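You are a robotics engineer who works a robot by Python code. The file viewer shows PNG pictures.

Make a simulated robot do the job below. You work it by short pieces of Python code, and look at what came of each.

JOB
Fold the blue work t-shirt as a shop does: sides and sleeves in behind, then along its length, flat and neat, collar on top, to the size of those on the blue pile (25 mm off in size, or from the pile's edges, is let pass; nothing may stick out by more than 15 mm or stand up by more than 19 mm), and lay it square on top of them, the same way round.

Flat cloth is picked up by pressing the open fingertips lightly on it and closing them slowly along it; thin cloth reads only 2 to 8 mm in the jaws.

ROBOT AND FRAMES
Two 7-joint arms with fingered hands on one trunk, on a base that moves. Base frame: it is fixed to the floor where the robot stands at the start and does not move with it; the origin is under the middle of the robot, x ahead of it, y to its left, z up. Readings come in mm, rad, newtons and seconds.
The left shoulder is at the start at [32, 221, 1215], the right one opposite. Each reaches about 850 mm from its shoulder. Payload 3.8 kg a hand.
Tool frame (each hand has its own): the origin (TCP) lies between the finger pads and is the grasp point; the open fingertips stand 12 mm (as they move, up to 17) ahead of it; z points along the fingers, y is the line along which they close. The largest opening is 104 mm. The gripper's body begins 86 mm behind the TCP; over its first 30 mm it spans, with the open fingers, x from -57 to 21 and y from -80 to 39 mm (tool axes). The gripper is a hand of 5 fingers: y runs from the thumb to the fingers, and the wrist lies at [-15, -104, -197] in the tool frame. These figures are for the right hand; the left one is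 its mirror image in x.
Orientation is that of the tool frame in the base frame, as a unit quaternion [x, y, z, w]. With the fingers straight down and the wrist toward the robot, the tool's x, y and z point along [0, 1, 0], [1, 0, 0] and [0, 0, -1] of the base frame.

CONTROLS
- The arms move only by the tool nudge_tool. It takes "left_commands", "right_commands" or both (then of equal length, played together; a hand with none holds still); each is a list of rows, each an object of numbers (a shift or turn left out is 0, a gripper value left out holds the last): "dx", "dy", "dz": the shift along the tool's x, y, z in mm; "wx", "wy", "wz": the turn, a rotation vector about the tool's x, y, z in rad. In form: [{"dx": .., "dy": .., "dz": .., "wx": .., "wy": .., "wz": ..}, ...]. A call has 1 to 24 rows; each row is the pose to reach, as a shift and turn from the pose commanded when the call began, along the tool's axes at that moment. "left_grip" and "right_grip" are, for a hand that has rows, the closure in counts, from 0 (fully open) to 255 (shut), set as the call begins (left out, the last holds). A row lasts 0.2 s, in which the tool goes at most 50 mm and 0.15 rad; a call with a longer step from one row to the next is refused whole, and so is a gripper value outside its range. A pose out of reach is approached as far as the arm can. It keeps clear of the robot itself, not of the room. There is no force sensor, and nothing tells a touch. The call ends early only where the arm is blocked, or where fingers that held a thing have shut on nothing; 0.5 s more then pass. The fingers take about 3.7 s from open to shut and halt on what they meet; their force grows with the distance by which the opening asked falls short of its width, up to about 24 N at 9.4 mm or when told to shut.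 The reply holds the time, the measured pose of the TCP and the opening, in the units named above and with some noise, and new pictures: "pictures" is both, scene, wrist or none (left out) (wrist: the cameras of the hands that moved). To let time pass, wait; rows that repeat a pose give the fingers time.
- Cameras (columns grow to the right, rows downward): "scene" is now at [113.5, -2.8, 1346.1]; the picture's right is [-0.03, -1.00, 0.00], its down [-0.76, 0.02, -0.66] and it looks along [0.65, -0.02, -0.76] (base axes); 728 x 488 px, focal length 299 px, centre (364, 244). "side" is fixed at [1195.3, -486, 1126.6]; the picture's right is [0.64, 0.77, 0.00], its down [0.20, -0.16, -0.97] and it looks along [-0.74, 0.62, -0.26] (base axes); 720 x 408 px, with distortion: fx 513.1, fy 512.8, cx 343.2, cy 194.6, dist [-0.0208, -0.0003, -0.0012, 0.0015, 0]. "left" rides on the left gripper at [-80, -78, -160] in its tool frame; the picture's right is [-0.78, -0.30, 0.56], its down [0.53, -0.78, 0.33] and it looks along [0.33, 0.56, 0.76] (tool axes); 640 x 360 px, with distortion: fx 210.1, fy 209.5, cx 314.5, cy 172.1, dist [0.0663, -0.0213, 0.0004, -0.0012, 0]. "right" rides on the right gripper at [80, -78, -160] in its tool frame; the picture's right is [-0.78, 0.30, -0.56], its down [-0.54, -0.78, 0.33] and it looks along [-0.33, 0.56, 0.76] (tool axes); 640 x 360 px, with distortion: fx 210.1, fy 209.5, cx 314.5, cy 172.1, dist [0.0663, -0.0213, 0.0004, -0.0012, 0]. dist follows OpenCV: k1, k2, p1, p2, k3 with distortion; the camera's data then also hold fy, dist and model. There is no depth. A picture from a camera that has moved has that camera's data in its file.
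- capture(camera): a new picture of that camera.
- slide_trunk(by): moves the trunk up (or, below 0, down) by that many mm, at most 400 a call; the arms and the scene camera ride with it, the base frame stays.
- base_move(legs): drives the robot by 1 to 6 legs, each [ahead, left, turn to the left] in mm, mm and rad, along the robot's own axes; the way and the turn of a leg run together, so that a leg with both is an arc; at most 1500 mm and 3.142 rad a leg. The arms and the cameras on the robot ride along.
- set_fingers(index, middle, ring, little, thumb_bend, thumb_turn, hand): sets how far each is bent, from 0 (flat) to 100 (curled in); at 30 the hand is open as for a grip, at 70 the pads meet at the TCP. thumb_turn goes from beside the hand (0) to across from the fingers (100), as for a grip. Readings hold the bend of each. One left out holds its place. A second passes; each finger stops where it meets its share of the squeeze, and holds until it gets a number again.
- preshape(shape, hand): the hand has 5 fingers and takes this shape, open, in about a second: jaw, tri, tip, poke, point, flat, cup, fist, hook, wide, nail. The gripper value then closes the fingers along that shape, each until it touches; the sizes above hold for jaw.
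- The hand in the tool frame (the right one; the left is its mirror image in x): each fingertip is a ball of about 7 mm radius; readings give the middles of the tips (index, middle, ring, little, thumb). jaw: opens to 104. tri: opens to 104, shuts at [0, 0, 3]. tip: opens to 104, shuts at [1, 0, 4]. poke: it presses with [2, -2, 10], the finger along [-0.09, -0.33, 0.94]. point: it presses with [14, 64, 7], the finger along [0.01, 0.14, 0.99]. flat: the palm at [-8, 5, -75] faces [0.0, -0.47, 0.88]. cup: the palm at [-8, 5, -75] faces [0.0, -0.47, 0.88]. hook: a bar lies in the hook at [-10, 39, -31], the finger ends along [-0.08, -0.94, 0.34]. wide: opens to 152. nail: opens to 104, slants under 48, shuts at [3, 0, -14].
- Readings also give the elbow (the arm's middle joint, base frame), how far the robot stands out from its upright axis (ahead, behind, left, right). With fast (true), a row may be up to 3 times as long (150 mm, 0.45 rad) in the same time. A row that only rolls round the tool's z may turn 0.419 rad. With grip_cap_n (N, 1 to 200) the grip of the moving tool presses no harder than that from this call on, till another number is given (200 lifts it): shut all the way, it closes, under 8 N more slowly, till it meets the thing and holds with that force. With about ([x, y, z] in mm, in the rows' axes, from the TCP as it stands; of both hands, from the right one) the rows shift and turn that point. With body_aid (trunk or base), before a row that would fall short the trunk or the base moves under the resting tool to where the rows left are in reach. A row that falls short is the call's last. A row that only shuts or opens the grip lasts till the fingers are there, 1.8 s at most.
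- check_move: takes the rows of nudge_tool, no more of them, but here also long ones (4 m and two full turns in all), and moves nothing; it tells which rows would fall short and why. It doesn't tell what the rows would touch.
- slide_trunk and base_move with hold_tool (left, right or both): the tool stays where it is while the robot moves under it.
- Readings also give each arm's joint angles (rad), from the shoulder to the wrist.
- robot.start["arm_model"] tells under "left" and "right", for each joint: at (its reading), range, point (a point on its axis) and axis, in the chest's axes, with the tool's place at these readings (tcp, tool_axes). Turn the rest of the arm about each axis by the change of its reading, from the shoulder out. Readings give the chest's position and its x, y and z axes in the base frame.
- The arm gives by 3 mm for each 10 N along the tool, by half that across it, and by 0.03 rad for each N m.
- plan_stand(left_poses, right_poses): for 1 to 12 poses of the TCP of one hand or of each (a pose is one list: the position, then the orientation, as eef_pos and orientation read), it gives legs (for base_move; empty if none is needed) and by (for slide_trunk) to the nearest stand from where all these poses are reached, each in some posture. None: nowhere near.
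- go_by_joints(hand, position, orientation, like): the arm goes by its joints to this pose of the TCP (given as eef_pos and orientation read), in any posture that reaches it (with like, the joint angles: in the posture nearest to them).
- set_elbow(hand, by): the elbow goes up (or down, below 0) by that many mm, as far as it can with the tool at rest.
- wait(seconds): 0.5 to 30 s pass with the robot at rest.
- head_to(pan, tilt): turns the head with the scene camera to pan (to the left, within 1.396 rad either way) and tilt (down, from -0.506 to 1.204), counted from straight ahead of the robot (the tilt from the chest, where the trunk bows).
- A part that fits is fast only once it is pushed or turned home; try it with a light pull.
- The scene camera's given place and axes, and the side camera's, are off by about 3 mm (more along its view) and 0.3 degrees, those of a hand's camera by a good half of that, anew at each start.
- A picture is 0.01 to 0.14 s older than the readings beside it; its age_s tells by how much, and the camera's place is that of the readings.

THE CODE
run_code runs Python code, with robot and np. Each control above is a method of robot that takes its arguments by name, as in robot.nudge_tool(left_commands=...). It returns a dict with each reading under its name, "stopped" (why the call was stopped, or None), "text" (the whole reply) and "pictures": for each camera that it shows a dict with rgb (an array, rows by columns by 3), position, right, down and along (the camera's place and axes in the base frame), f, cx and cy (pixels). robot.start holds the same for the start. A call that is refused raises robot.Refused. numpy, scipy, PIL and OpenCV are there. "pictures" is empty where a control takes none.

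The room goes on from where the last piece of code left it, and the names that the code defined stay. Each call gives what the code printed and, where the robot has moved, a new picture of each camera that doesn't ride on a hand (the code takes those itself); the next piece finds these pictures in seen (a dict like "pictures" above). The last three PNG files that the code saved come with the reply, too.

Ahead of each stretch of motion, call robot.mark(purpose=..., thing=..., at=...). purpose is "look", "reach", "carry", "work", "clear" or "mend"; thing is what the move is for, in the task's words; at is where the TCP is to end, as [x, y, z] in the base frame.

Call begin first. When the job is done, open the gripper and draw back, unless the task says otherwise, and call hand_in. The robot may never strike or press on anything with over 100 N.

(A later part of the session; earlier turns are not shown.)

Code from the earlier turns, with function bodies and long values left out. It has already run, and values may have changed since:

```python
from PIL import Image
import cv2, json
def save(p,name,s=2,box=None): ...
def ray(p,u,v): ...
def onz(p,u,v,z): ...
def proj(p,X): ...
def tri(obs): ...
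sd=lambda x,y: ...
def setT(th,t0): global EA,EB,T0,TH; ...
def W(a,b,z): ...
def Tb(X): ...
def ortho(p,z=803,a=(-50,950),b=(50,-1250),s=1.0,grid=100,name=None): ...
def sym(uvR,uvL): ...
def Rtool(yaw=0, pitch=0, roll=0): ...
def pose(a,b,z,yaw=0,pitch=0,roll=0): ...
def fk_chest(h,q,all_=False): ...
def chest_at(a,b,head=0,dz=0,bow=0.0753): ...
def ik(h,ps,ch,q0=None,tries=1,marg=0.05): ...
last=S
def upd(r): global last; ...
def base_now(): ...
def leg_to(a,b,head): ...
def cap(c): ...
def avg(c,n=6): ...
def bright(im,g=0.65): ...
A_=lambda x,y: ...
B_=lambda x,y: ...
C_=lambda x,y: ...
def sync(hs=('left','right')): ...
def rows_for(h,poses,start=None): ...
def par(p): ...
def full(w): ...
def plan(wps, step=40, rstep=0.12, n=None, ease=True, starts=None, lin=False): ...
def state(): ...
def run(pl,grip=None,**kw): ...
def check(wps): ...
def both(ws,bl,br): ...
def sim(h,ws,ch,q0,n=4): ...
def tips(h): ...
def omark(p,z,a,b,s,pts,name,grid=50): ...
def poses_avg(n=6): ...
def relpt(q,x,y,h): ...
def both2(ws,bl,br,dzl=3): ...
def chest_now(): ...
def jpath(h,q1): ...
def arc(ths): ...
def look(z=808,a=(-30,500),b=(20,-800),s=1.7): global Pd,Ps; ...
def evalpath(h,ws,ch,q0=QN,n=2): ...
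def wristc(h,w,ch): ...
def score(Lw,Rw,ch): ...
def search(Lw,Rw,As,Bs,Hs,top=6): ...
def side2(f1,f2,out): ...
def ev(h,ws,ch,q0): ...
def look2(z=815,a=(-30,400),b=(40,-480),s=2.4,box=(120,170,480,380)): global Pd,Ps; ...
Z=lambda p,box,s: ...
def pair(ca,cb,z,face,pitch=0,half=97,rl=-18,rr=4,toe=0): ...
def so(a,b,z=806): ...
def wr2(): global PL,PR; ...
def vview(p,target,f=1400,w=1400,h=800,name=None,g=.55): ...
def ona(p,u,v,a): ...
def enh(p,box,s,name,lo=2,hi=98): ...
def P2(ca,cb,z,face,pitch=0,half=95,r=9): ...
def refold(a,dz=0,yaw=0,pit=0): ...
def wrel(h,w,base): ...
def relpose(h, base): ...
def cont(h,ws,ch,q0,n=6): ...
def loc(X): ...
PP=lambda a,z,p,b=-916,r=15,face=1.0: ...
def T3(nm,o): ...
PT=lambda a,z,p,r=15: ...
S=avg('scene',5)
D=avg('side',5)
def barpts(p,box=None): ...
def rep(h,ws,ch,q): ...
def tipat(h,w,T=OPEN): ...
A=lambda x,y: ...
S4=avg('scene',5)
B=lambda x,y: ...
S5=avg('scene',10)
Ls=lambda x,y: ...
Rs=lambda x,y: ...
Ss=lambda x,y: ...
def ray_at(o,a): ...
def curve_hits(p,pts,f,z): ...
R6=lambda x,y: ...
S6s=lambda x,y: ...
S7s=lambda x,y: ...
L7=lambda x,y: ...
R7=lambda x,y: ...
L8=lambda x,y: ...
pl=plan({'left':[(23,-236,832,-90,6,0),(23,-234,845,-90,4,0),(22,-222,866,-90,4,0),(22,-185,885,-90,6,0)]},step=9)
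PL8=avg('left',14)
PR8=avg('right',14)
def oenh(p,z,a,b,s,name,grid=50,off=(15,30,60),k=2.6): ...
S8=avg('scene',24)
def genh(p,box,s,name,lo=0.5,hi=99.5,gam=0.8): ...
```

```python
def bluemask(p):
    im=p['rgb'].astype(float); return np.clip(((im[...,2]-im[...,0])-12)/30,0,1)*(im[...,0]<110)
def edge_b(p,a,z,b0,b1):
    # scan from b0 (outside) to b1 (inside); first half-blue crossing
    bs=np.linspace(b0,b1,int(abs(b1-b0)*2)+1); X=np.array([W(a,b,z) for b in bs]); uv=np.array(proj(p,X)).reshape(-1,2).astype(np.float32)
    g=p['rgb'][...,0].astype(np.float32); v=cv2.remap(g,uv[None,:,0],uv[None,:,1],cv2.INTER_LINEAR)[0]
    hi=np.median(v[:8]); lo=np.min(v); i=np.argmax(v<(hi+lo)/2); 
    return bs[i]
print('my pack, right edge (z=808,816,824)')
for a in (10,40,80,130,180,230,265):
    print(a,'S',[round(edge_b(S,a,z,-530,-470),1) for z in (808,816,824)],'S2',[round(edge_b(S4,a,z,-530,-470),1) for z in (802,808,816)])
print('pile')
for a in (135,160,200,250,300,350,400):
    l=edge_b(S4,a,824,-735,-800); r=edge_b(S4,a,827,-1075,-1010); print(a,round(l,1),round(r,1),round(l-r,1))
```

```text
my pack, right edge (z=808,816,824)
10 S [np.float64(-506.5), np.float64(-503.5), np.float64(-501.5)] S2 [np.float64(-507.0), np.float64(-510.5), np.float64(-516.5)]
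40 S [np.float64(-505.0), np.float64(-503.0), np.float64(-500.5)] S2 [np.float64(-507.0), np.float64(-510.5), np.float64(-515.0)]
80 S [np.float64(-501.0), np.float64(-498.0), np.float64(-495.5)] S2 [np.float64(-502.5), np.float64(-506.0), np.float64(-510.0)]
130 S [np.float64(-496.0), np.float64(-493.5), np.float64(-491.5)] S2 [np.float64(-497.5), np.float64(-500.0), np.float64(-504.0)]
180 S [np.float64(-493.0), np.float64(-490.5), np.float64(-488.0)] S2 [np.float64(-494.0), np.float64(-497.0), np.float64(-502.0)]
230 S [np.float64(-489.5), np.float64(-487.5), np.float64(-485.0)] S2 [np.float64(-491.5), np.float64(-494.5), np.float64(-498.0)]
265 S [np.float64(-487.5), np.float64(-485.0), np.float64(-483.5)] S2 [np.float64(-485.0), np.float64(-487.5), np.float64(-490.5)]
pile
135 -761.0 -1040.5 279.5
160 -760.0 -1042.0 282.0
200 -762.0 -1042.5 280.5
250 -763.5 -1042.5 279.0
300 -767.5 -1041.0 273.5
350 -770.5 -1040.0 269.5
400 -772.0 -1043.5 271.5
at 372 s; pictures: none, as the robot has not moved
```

```python
robot.mark(purpose='mend',thing='left side flap of the blue work t-shirt',at=list(map(float,W(14,-243,826))))
pl=plan({'left':[(17,-225,862,-89,0,0),(14,-243,840,-88,-4,0),(14,-243,826,-88,-4,0)]},step=11); print(len(pl['left']))
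run(pl,grip=198)
state(); print(np.round(tips('left'),1).tolist(), last['left_bend'])
PL8=avg('left',8); S8=avg('scene',8)
genh(PL8,(270,120,430,270),7,'l.png')
genh(S8,(268,235,358,315),11,'b.png')
```

```text
11
left meas [  13.6 -242.8  825.4  -87.9   -4.2    0.2] cmd [  14. -243.  826.  -88.   -4.    0.] gap 21.8 q [ 0.9   0.78 -1.07  1.78  1.42 -1.15 -0.76] elbow [-210.   79. 1038.]
right meas [  69.7 -328.1  928.4   90.1   20.2   -0.1] cmd [  70. -328.  928.   90.   20.    0.] gap 0.0 q [ 1.02  0.62 -0.98  1.57  1.83 -1.06 -0.98] elbow [-171. -698. 1045.]
base [-419.4 -326.6    0.3] chest z 1189.6 clock 374.3
[[8.1, -260.1, 819.8], [25.4, -261.1, 820.7], [41.6, -260.5, 823.9], [57.3, -263.7, 835.5], [12.2, -223.2, 824.1]] [61.0, 61.0, 61.0, 61.0, 62.0, 100.0]
at 375 s; pictures: scene, side, l.png, b.png
```

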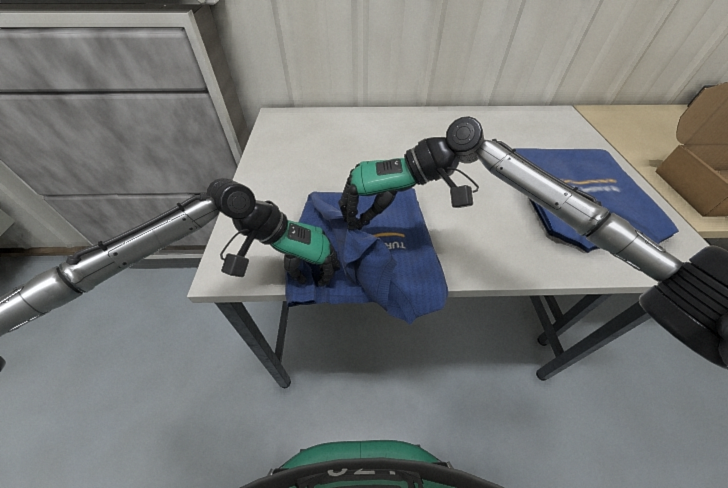

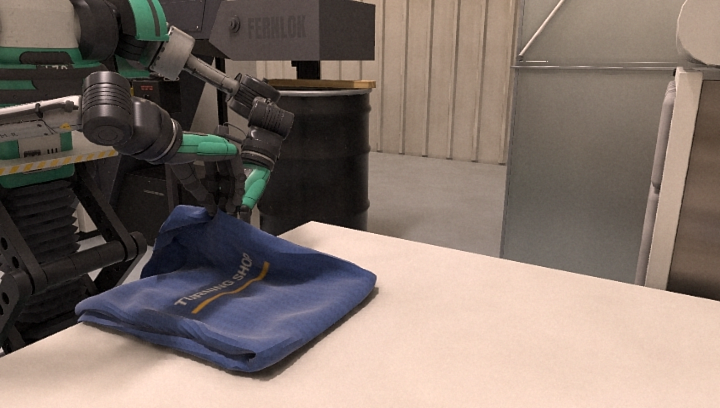

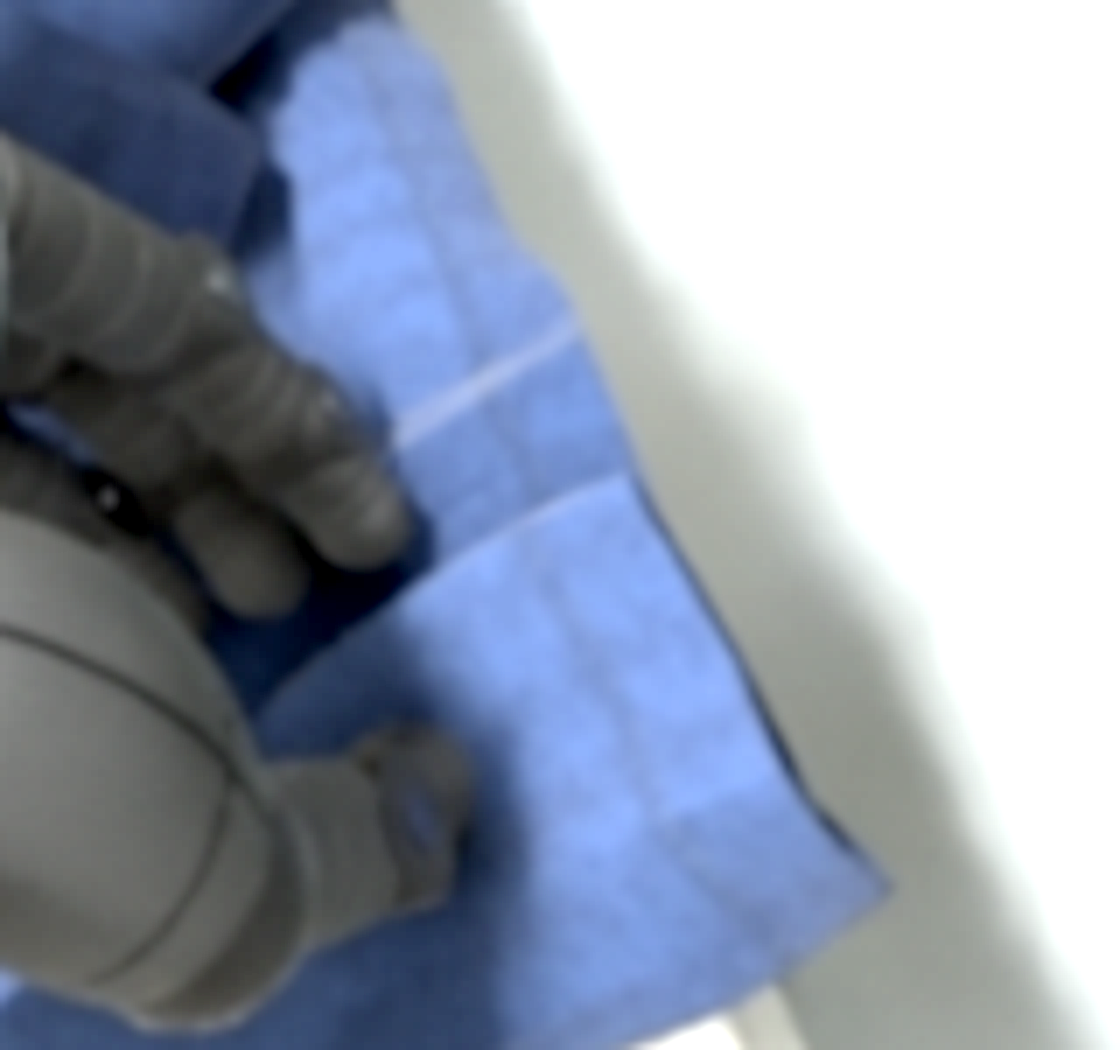

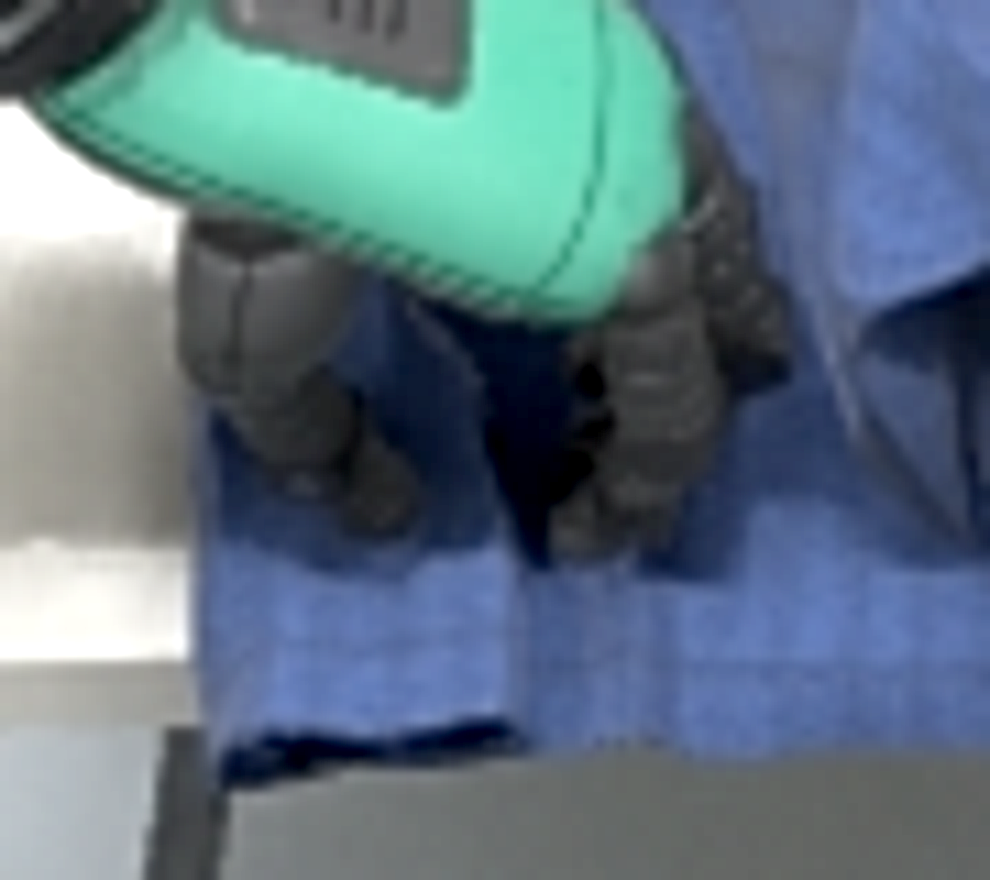

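```python
pl=plan({'left':[(14,-237,827.5,-88,-3,0)]},n=5,ease=False)
run(pl,grip=255,grip_cap_n=9)
print(np.round(tips('left'),1).tolist(), last['left_bend'], last['left_finger_gap'])
PL8=avg('left',5); genh(PL8,(270,120,430,270),6,'l0.png')
robot.mark(purpose='mend',thing='left side flap of the blue work t-shirt',at=list(map(float,W(8,-290,828))))
pl=plan({'left':[(13,-238,838,-88,0,0),(11,-248,848,-88,6,0)]},step=7); print(len(pl['left']))
run(pl)
state(); print(np.round(tips('left'),1).tolist(), last['left_bend'])
PL8=avg('left',8); S8=avg('scene',8)
genh(PL8,(250,110,430,290),6,'l.png')
genh(S8,(262,205,372,315),9,'b.png')
```

```text
[[6.5, -240.5, 821.9], [24.9, -238.8, 821.6], [39.9, -235.6, 825.7], [57.2, -238.2, 840.0], [13.0, -227.5, 822.5]] [68.0, 71.0, 71.0, 71.0, 70.0, 100.0] 0.0
6
left meas [  10.7 -248.4  847.3  -88.2    5.8   -0.1] cmd [  11. -248.  848.  -88.    6.   -0.] gap 0.0 q [ 0.85  0.84 -1.    1.8   1.6  -1.06 -0.88] elbow [-225.   93. 1041.]
right meas [  69.7 -328.1  928.3   90.1   20.2   -0.1] cmd [  70. -328.  928.   90.   20.    0.] gap 0.0 q [ 1.02  0.62 -0.98  1.57  1.83 -1.06 -0.98] elbow [-171. -698. 1045.]
base [-419.4 -326.6    0.3] chest z 1189.6 clock 377.9
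[[3.2, -252.6, 842.7], [22.0, -251.4, 842.1], [37.4, -247.2, 846.4], [53.4, -246.4, 858.9], [10.8, -240.7, 841.6]] [69.0, 70.0, 72.0, 72.0, 70.0, 100.0]
at 378 s; pictures: scene, side, l0.png, l.png, b.png
```

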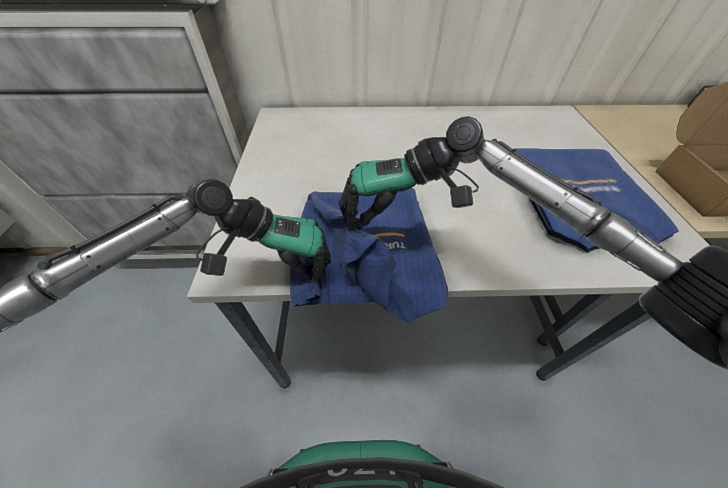

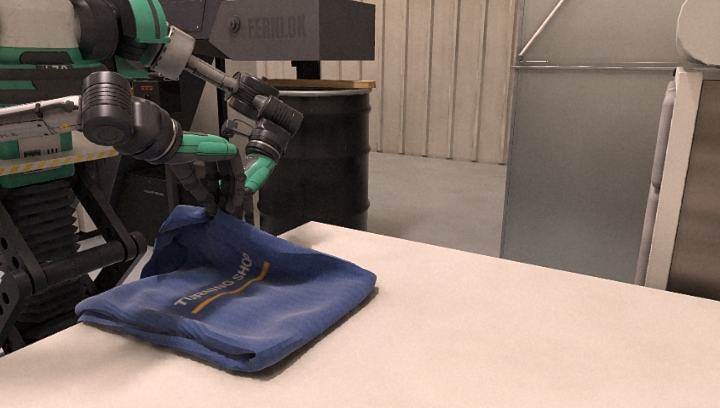

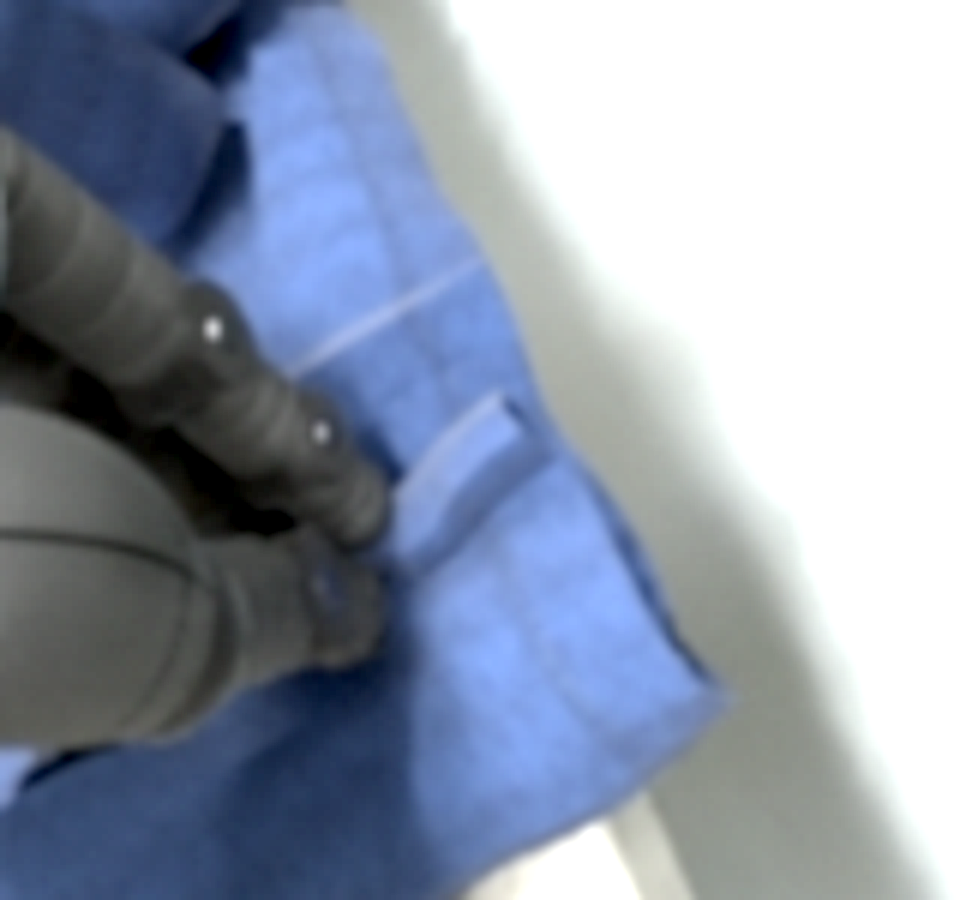

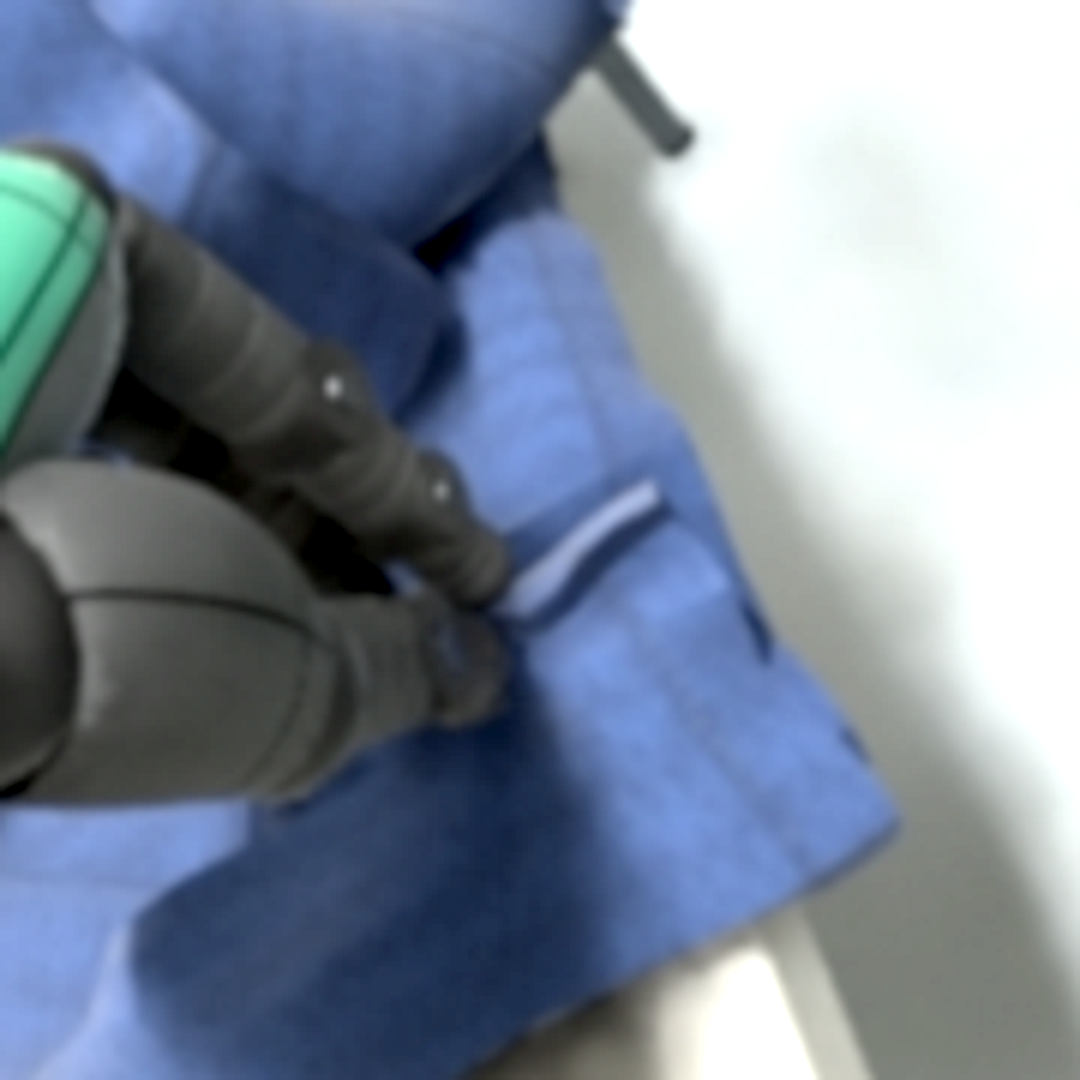

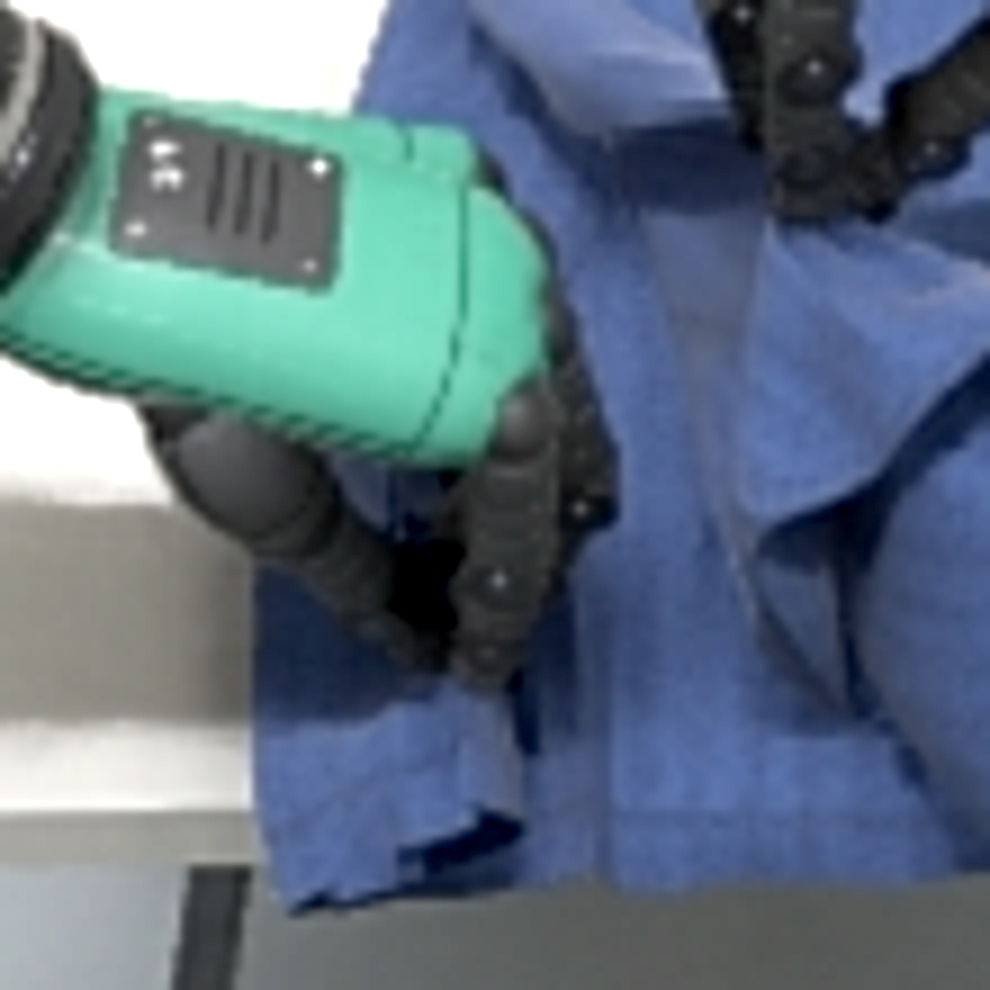

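```python
pl=plan({'left':[(9,-268,848,-89,14,0),(7,-288,840,-90,22,0),(7,-293,832,-90,24,0)]},step=7); print(len(pl['left']))
run(pl)
state(); print(np.round(tips('left'),1).tolist(), last['left_bend'])
PL8=avg('left',8); S8=avg('scene',8); PR8=avg('right',6)
genh(PL8,(230,110,450,340),4.6,'l.png')
genh(S8,(272,180,392,315),8,'b.png')
genh(PR8,(170,120,340,260),6,'r.png')
```

```text
10
left meas [   6.8 -292.2  832.1  -90.1   23.9   -0.2] cmd [   7. -293.  832.  -90.   24.    0.] gap 0.0 q [ 0.67  0.75 -0.89  1.68  1.86 -0.96 -1.23] elbow [-244.   75. 1003.]
right meas [  69.6 -328.1  928.4   90.1   20.2   -0.1] cmd [  70. -328.  928.   90.   20.    0.] gap 0.0 q [ 1.02  0.62 -0.98  1.57  1.83 -1.06 -0.98] elbow [-171. -698. 1045.]
base [-419.4 -326.6    0.3] chest z 1189.6 clock 380.4
[[-0.8, -297.4, 829.0], [18.0, -297.1, 828.2], [33.5, -292.2, 831.1], [49.6, -288.1, 842.9], [7.2, -286.7, 824.3]] [69.0, 70.0, 72.0, 72.0, 70.0, 100.0]
at 381 s; pictures: scene, side, l.png, b.png, r.png
```

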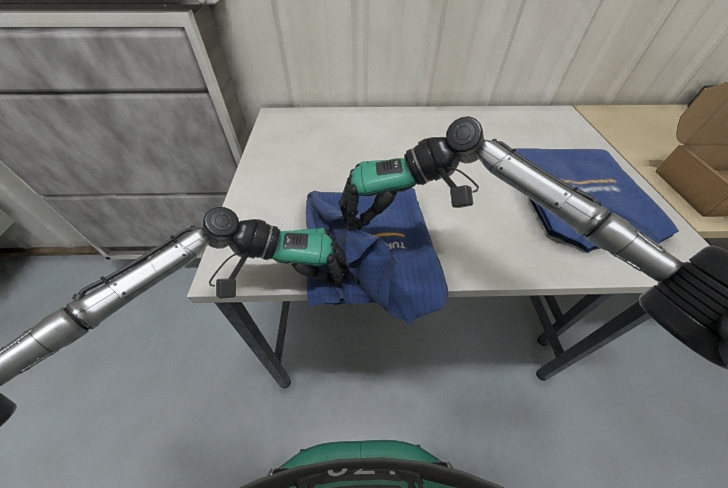

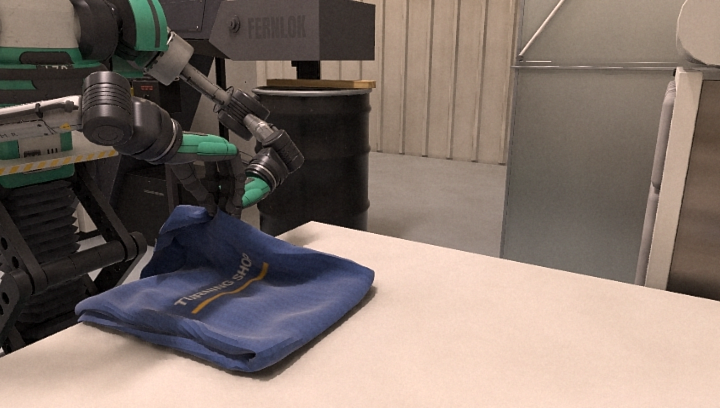

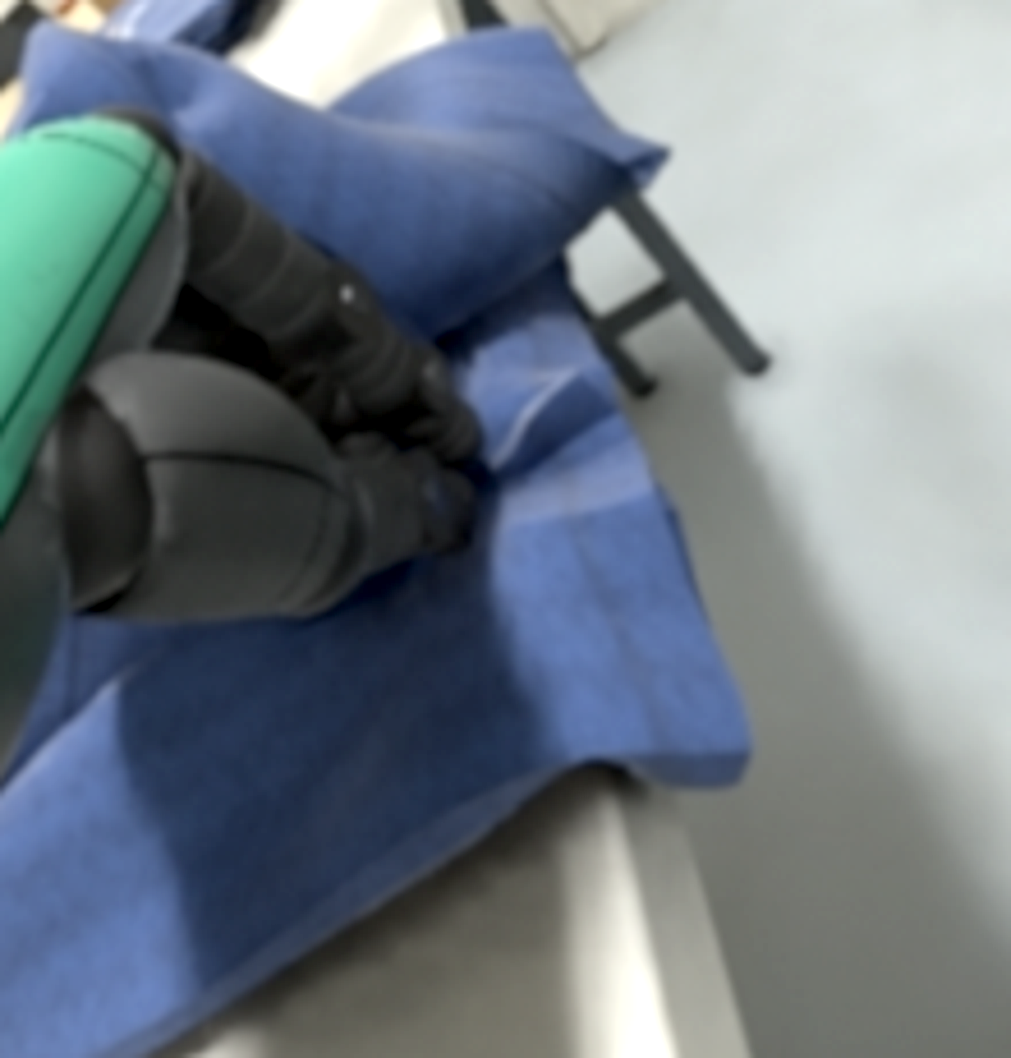

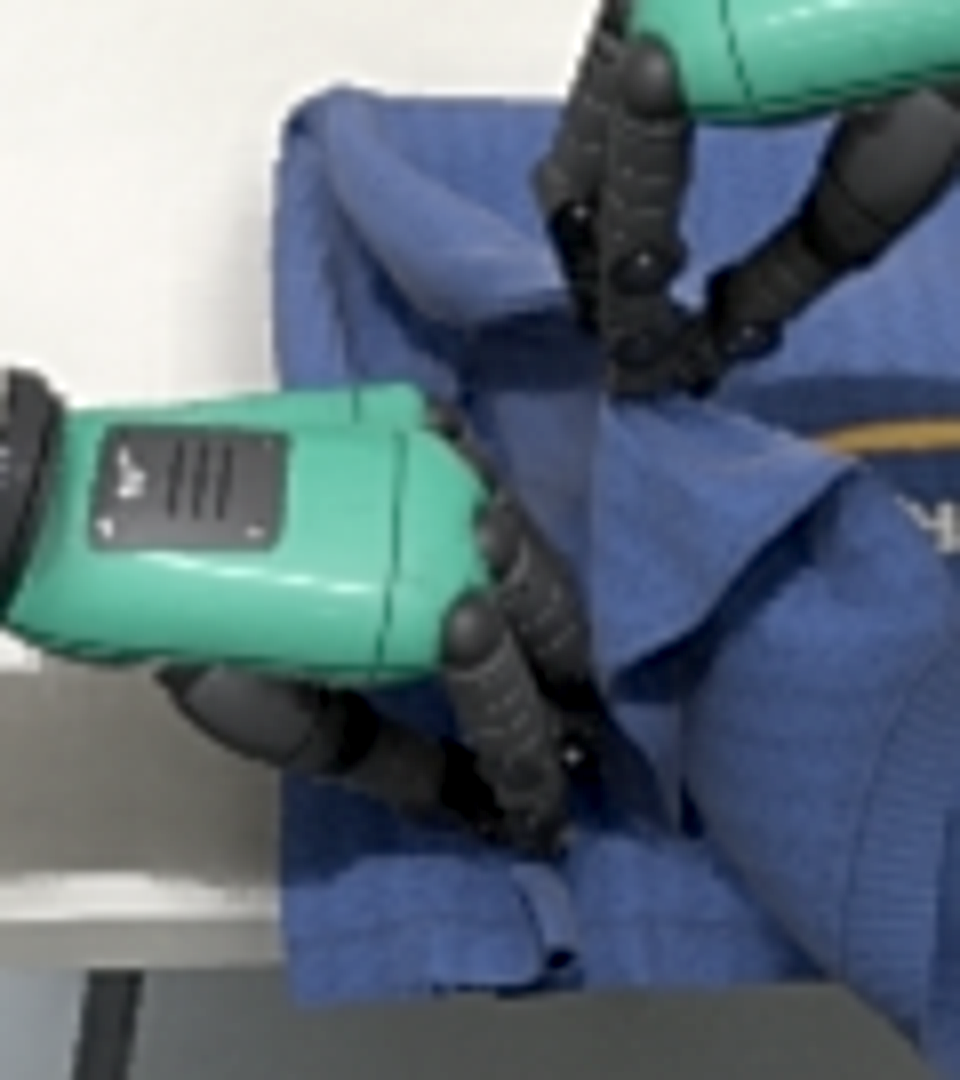

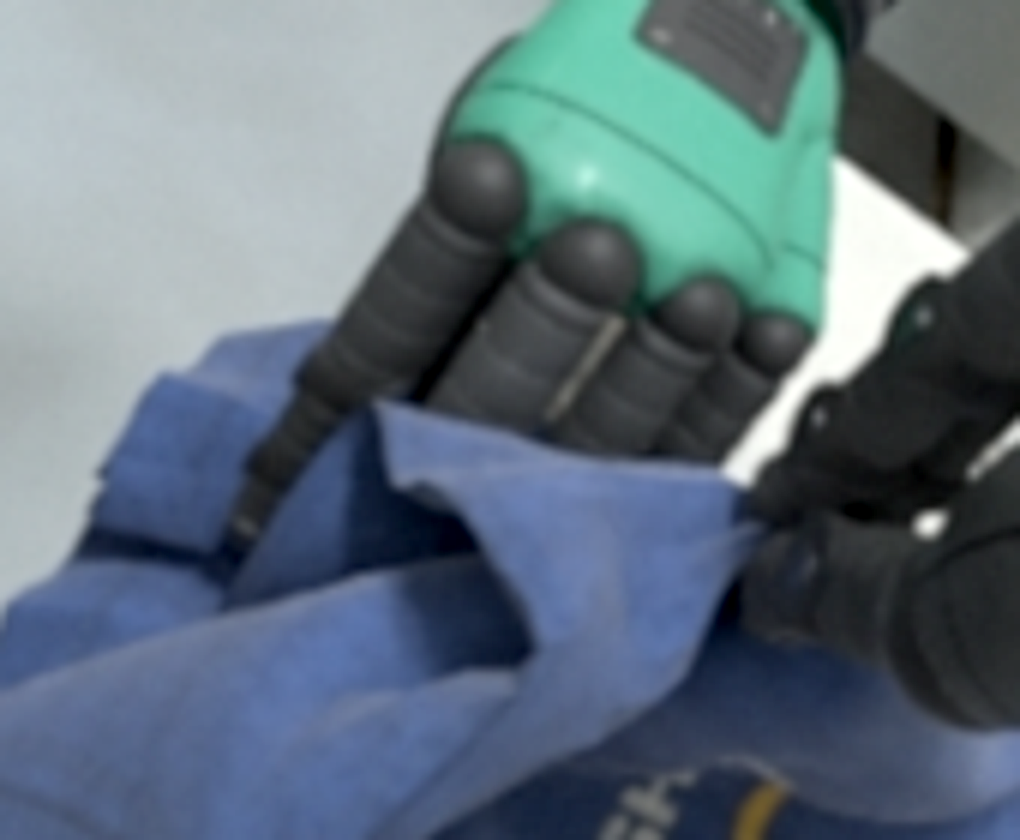

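```python
robot.mark(purpose='clear',thing='left side flap of the blue work t-shirt',at=list(map(float,W(15,-130,915))))
pl=plan({'left':[(7,-290,836.5,-90,22,0)]},n=5,ease=False)
run(pl,grip=195,grip_cap_n=200)
print(np.round(tips('left'),1).tolist(), last['left_bend'], last['left_finger_gap'])
PL8=avg('left',4); genh(PL8,(230,110,450,340),4,'l0.png')
pl=plan({'left':[(7,-286,852,-90,20,0),(9,-255,882,-90,16,0),(15,-130,915,-90,12,0)]},step=22); print(len(pl['left']))
run(pl)
state()
PL9=avg('left',8); S9=avg('scene',10); PR9=avg('right',6)
genh(PL9,(250,70,450,260),5.4,'l.png')
oenh(S9,810,(-60,310),(-150,-420),3,'o.png')
```

```text
[[0.9, -309.4, 839.7], [17.1, -309.2, 838.5], [35.0, -307.6, 843.8], [50.1, -305.1, 854.8], [6.4, -271.2, 825.4]] [61.0, 61.0, 61.0, 60.0, 60.0, 100.0] 25.7
11
left meas [  14.3 -129.5  914.3  -90.    12.1    0.2] cmd [  15. -130.  915.  -90.   12.    0.] gap 25.7 q [ 0.77  1.1  -0.75  1.77  1.99 -1.23 -1.2 ] elbow [-274.  145. 1082.]
right meas [  69.7 -328.   928.3   90.1   20.2   -0.1] cmd [  70. -328.  928.   90.   20.    0.] gap 0.0 q [ 1.02  0.62 -0.98  1.57  1.83 -1.06 -0.98] elbow [-171. -698. 1045.]
base [-419.4 -326.6    0.3] chest z 1189.6 clock 384.7
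at 385 s; pictures: scene, side, l0.png, l.png, o.png
```

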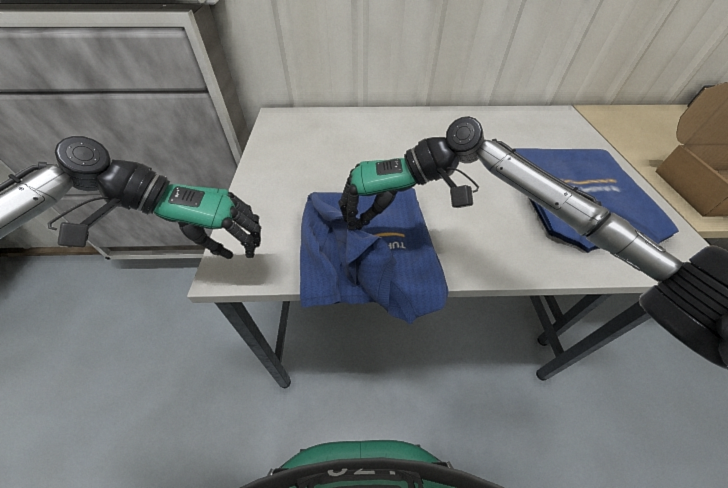

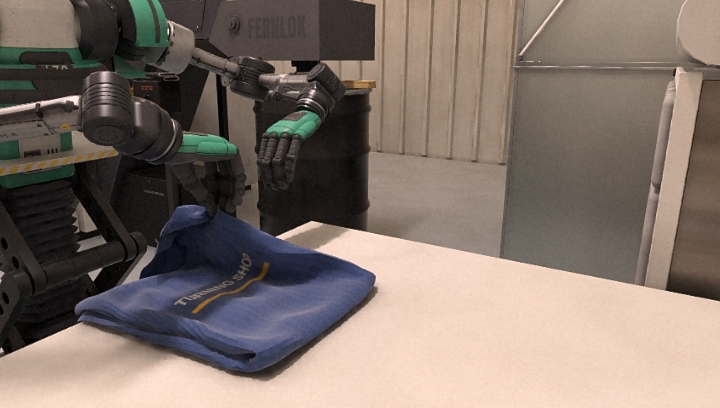

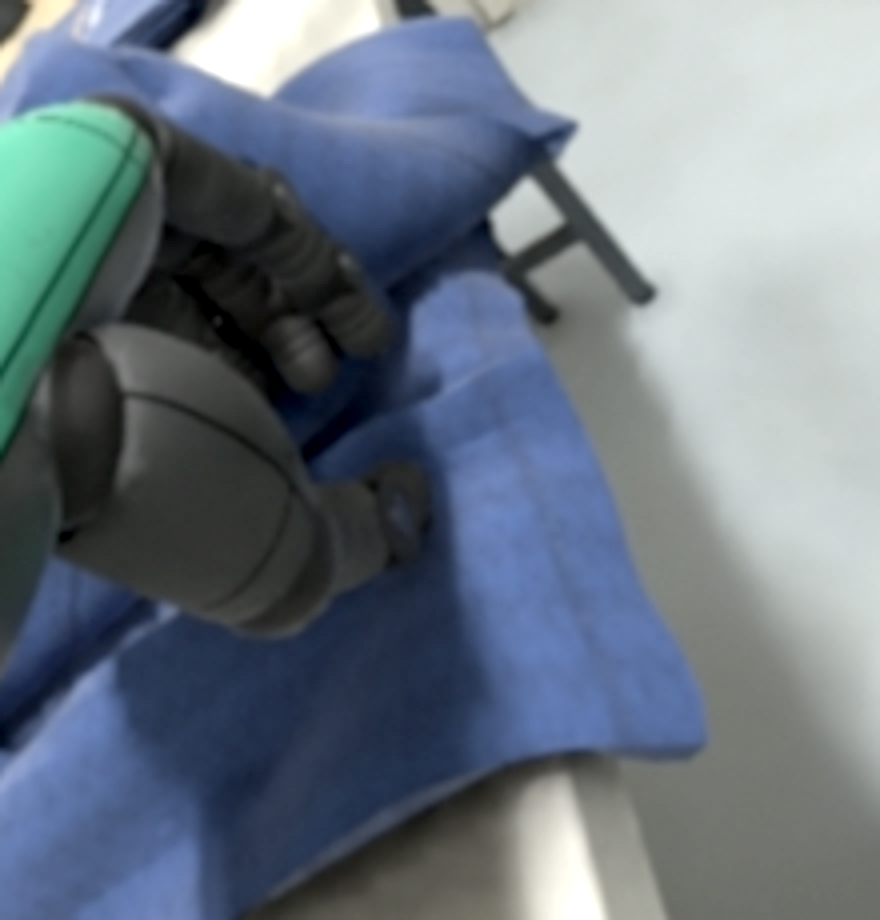

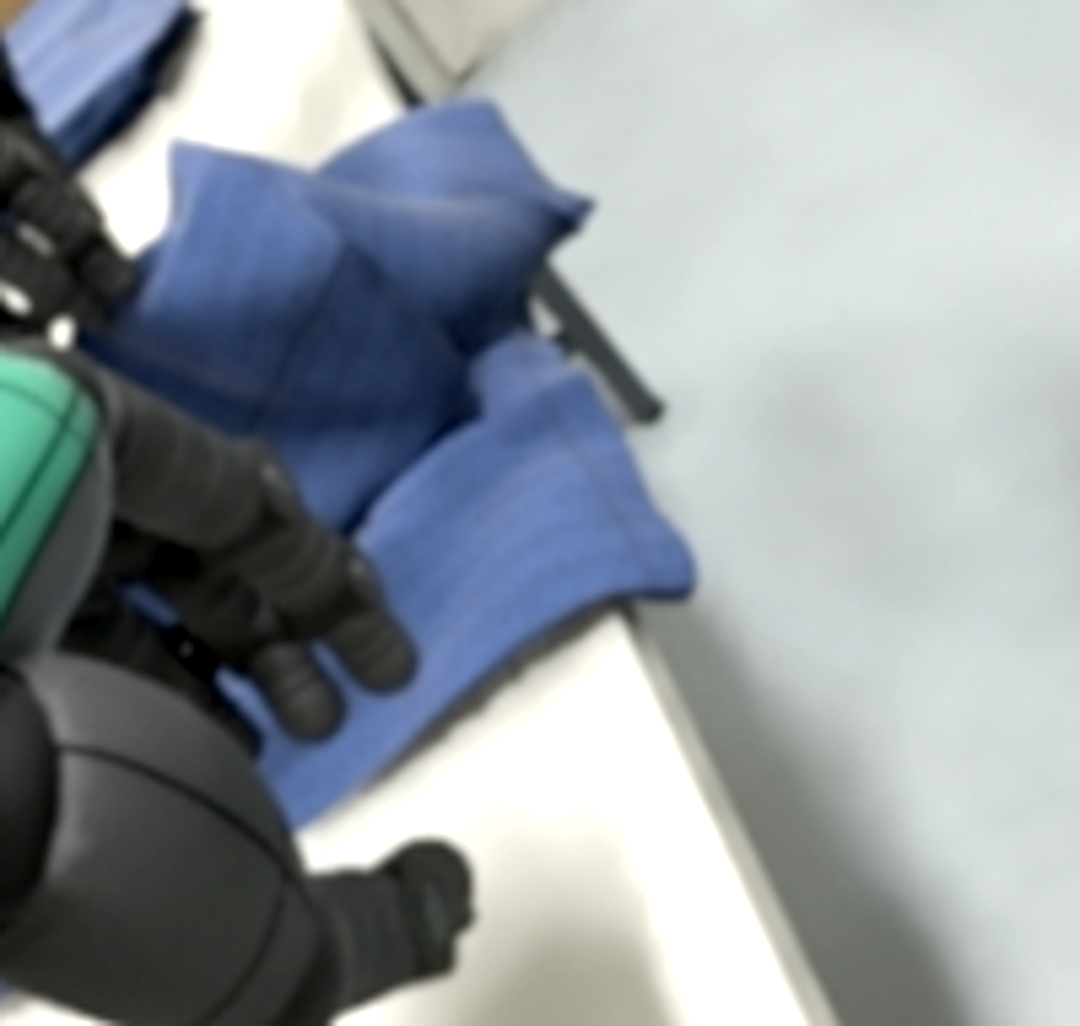

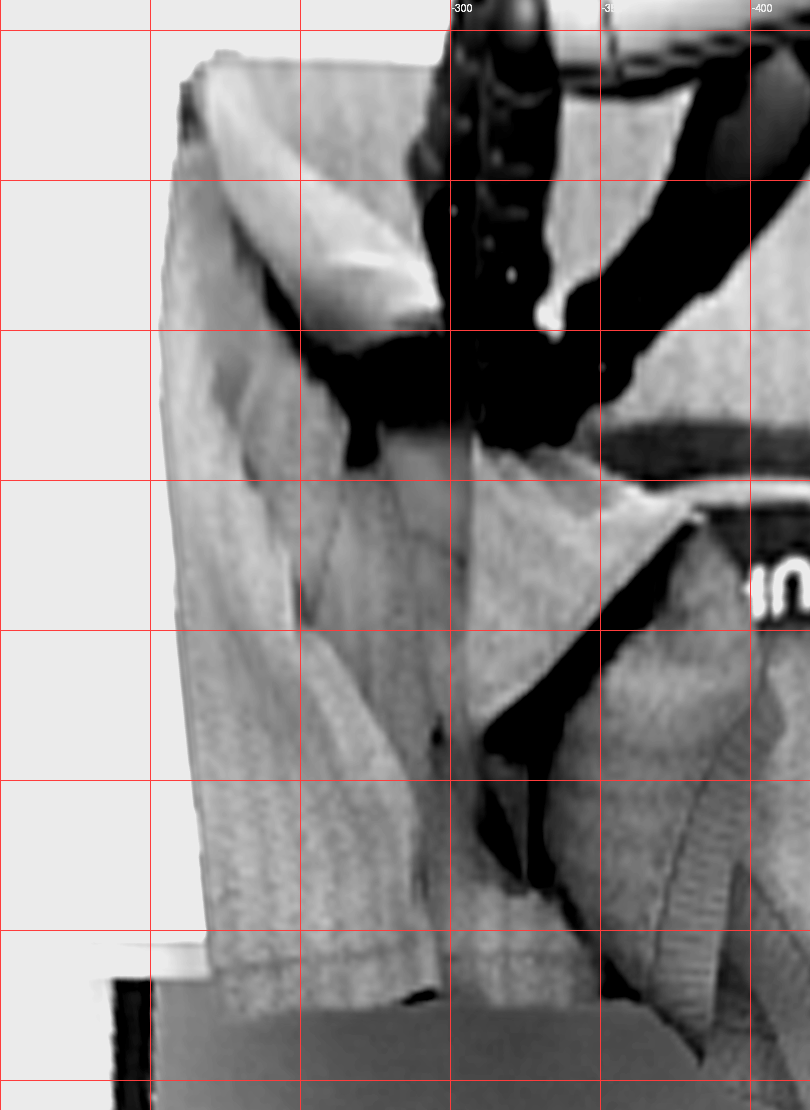

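```python
D9=avg('side',8)
def blend(p,q,box,s,name):
    a=np.array(Image.fromarray(p['rgb']).convert('L').crop(box).resize(((box[2]-box[0])*s,(box[3]-box[1])*s),Image.BICUBIC))
    b=np.array(Image.fromarray(q['rgb']).convert('L').crop(box).resize(((box[2]-box[0])*s,(box[3]-box[1])*s),Image.BICUBIC))
    Image.fromarray(bright(np.stack([a,b,b],-1))).save(name)
blend(S5,S9,(255,175,465,335),6,'b.png')
blend(D,D9,(60,190,400,390),4,'d.png')
```

```text
at 385 s; pictures: b.png, d.png
```

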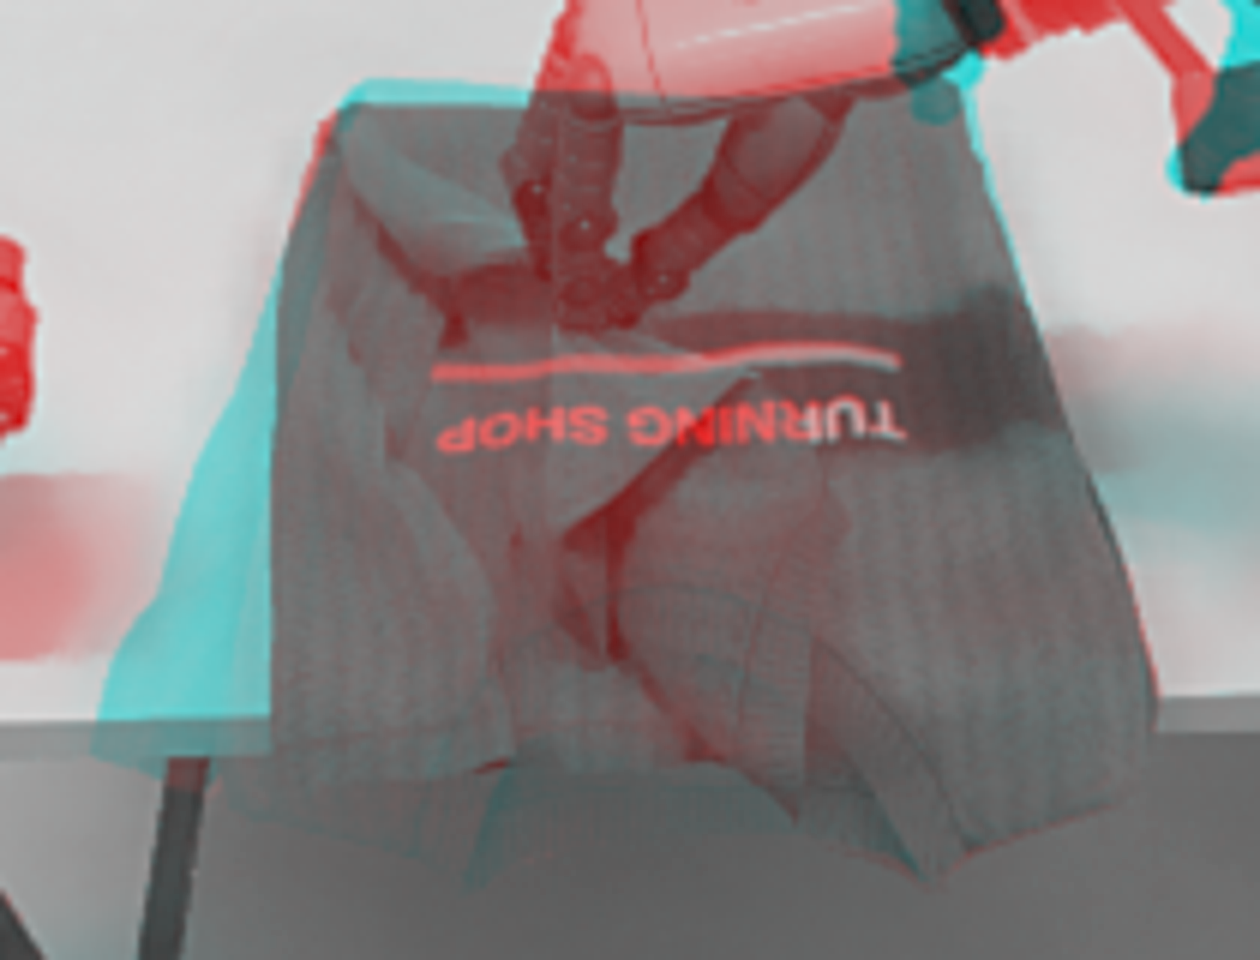

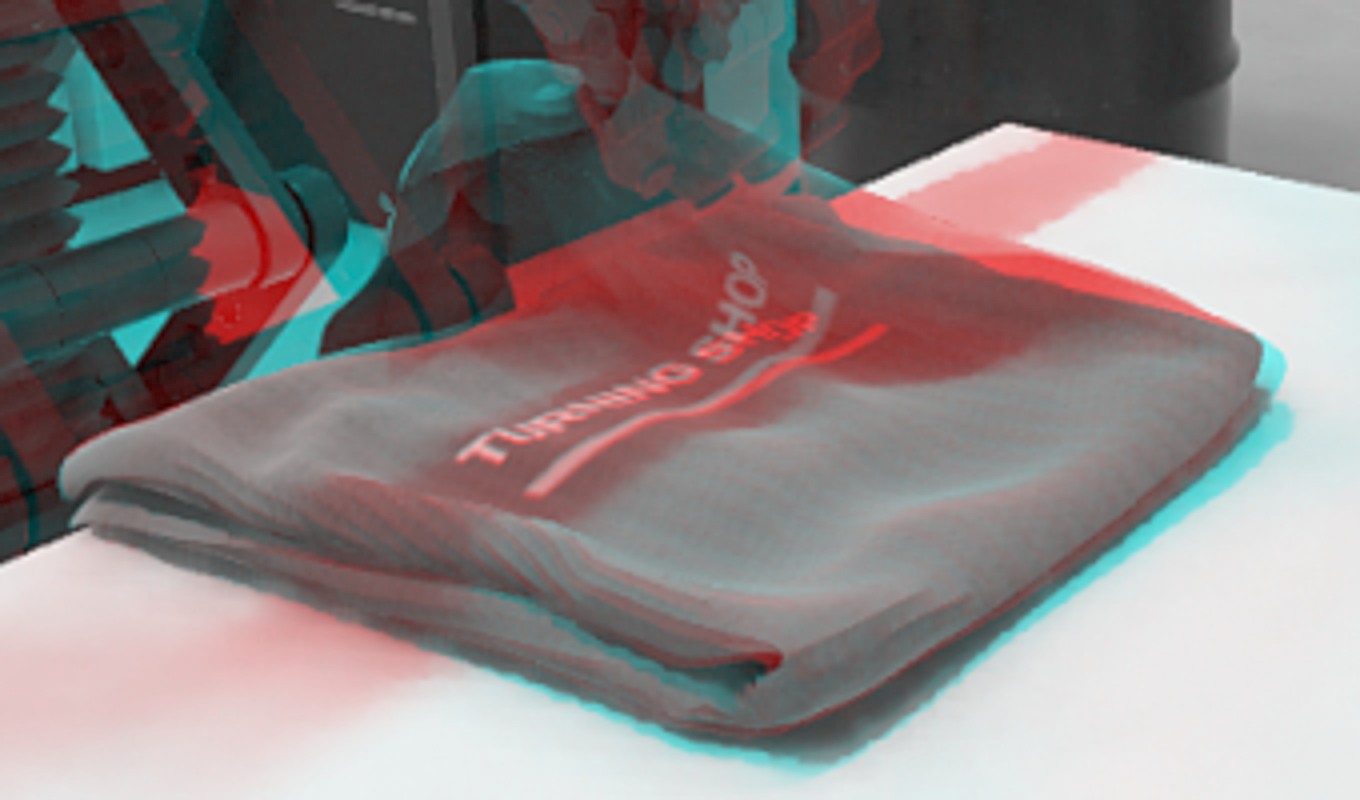

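```python
robot.mark(purpose='mend',thing='collar half of the blue work t-shirt',at=list(map(float,W(16,-222,832))))
pl=plan({'right':[(46,-285,905,90,11,0),(26,-243,872,90,2,0)],'left':[(20,-95,935,-90,13,0),(30,-70,950,-90,15,0)]},step=12); print(len(pl['right']))
run(pl)
state()
PL9=avg('left',8); S9=avg('scene',10); PR9=avg('right',6)
genh(PL9,(280,80,440,240),6.5,'l.png')
genh(PR9,(150,80,400,330),4,'r.png')
genh(S9,(272,180,452,335),6.5,'b.png')
```

```text
12
left meas [ 29.4 -69.3 949.3 -90.   14.8   0.1] cmd [ 30. -70. 950. -90.  15.  -0.] gap 25.7 q [ 0.82  1.16 -0.7   1.61  2.13 -1.38 -1.32] elbow [-278.  152. 1099.]
right meas [  26.2 -243.   871.7   89.9    1.7   -0. ] cmd [  26. -243.  872.   90.    2.    0.] gap 0.0 q [ 1.15  0.39 -1.27  1.57  1.43 -1.05 -0.56] elbow [-133. -633. 1054.]
base [-419.4 -326.6    0.3] chest z 1189.2 clock 387.5
at 388 s; pictures: scene, side, l.png, r.png, b.png
```

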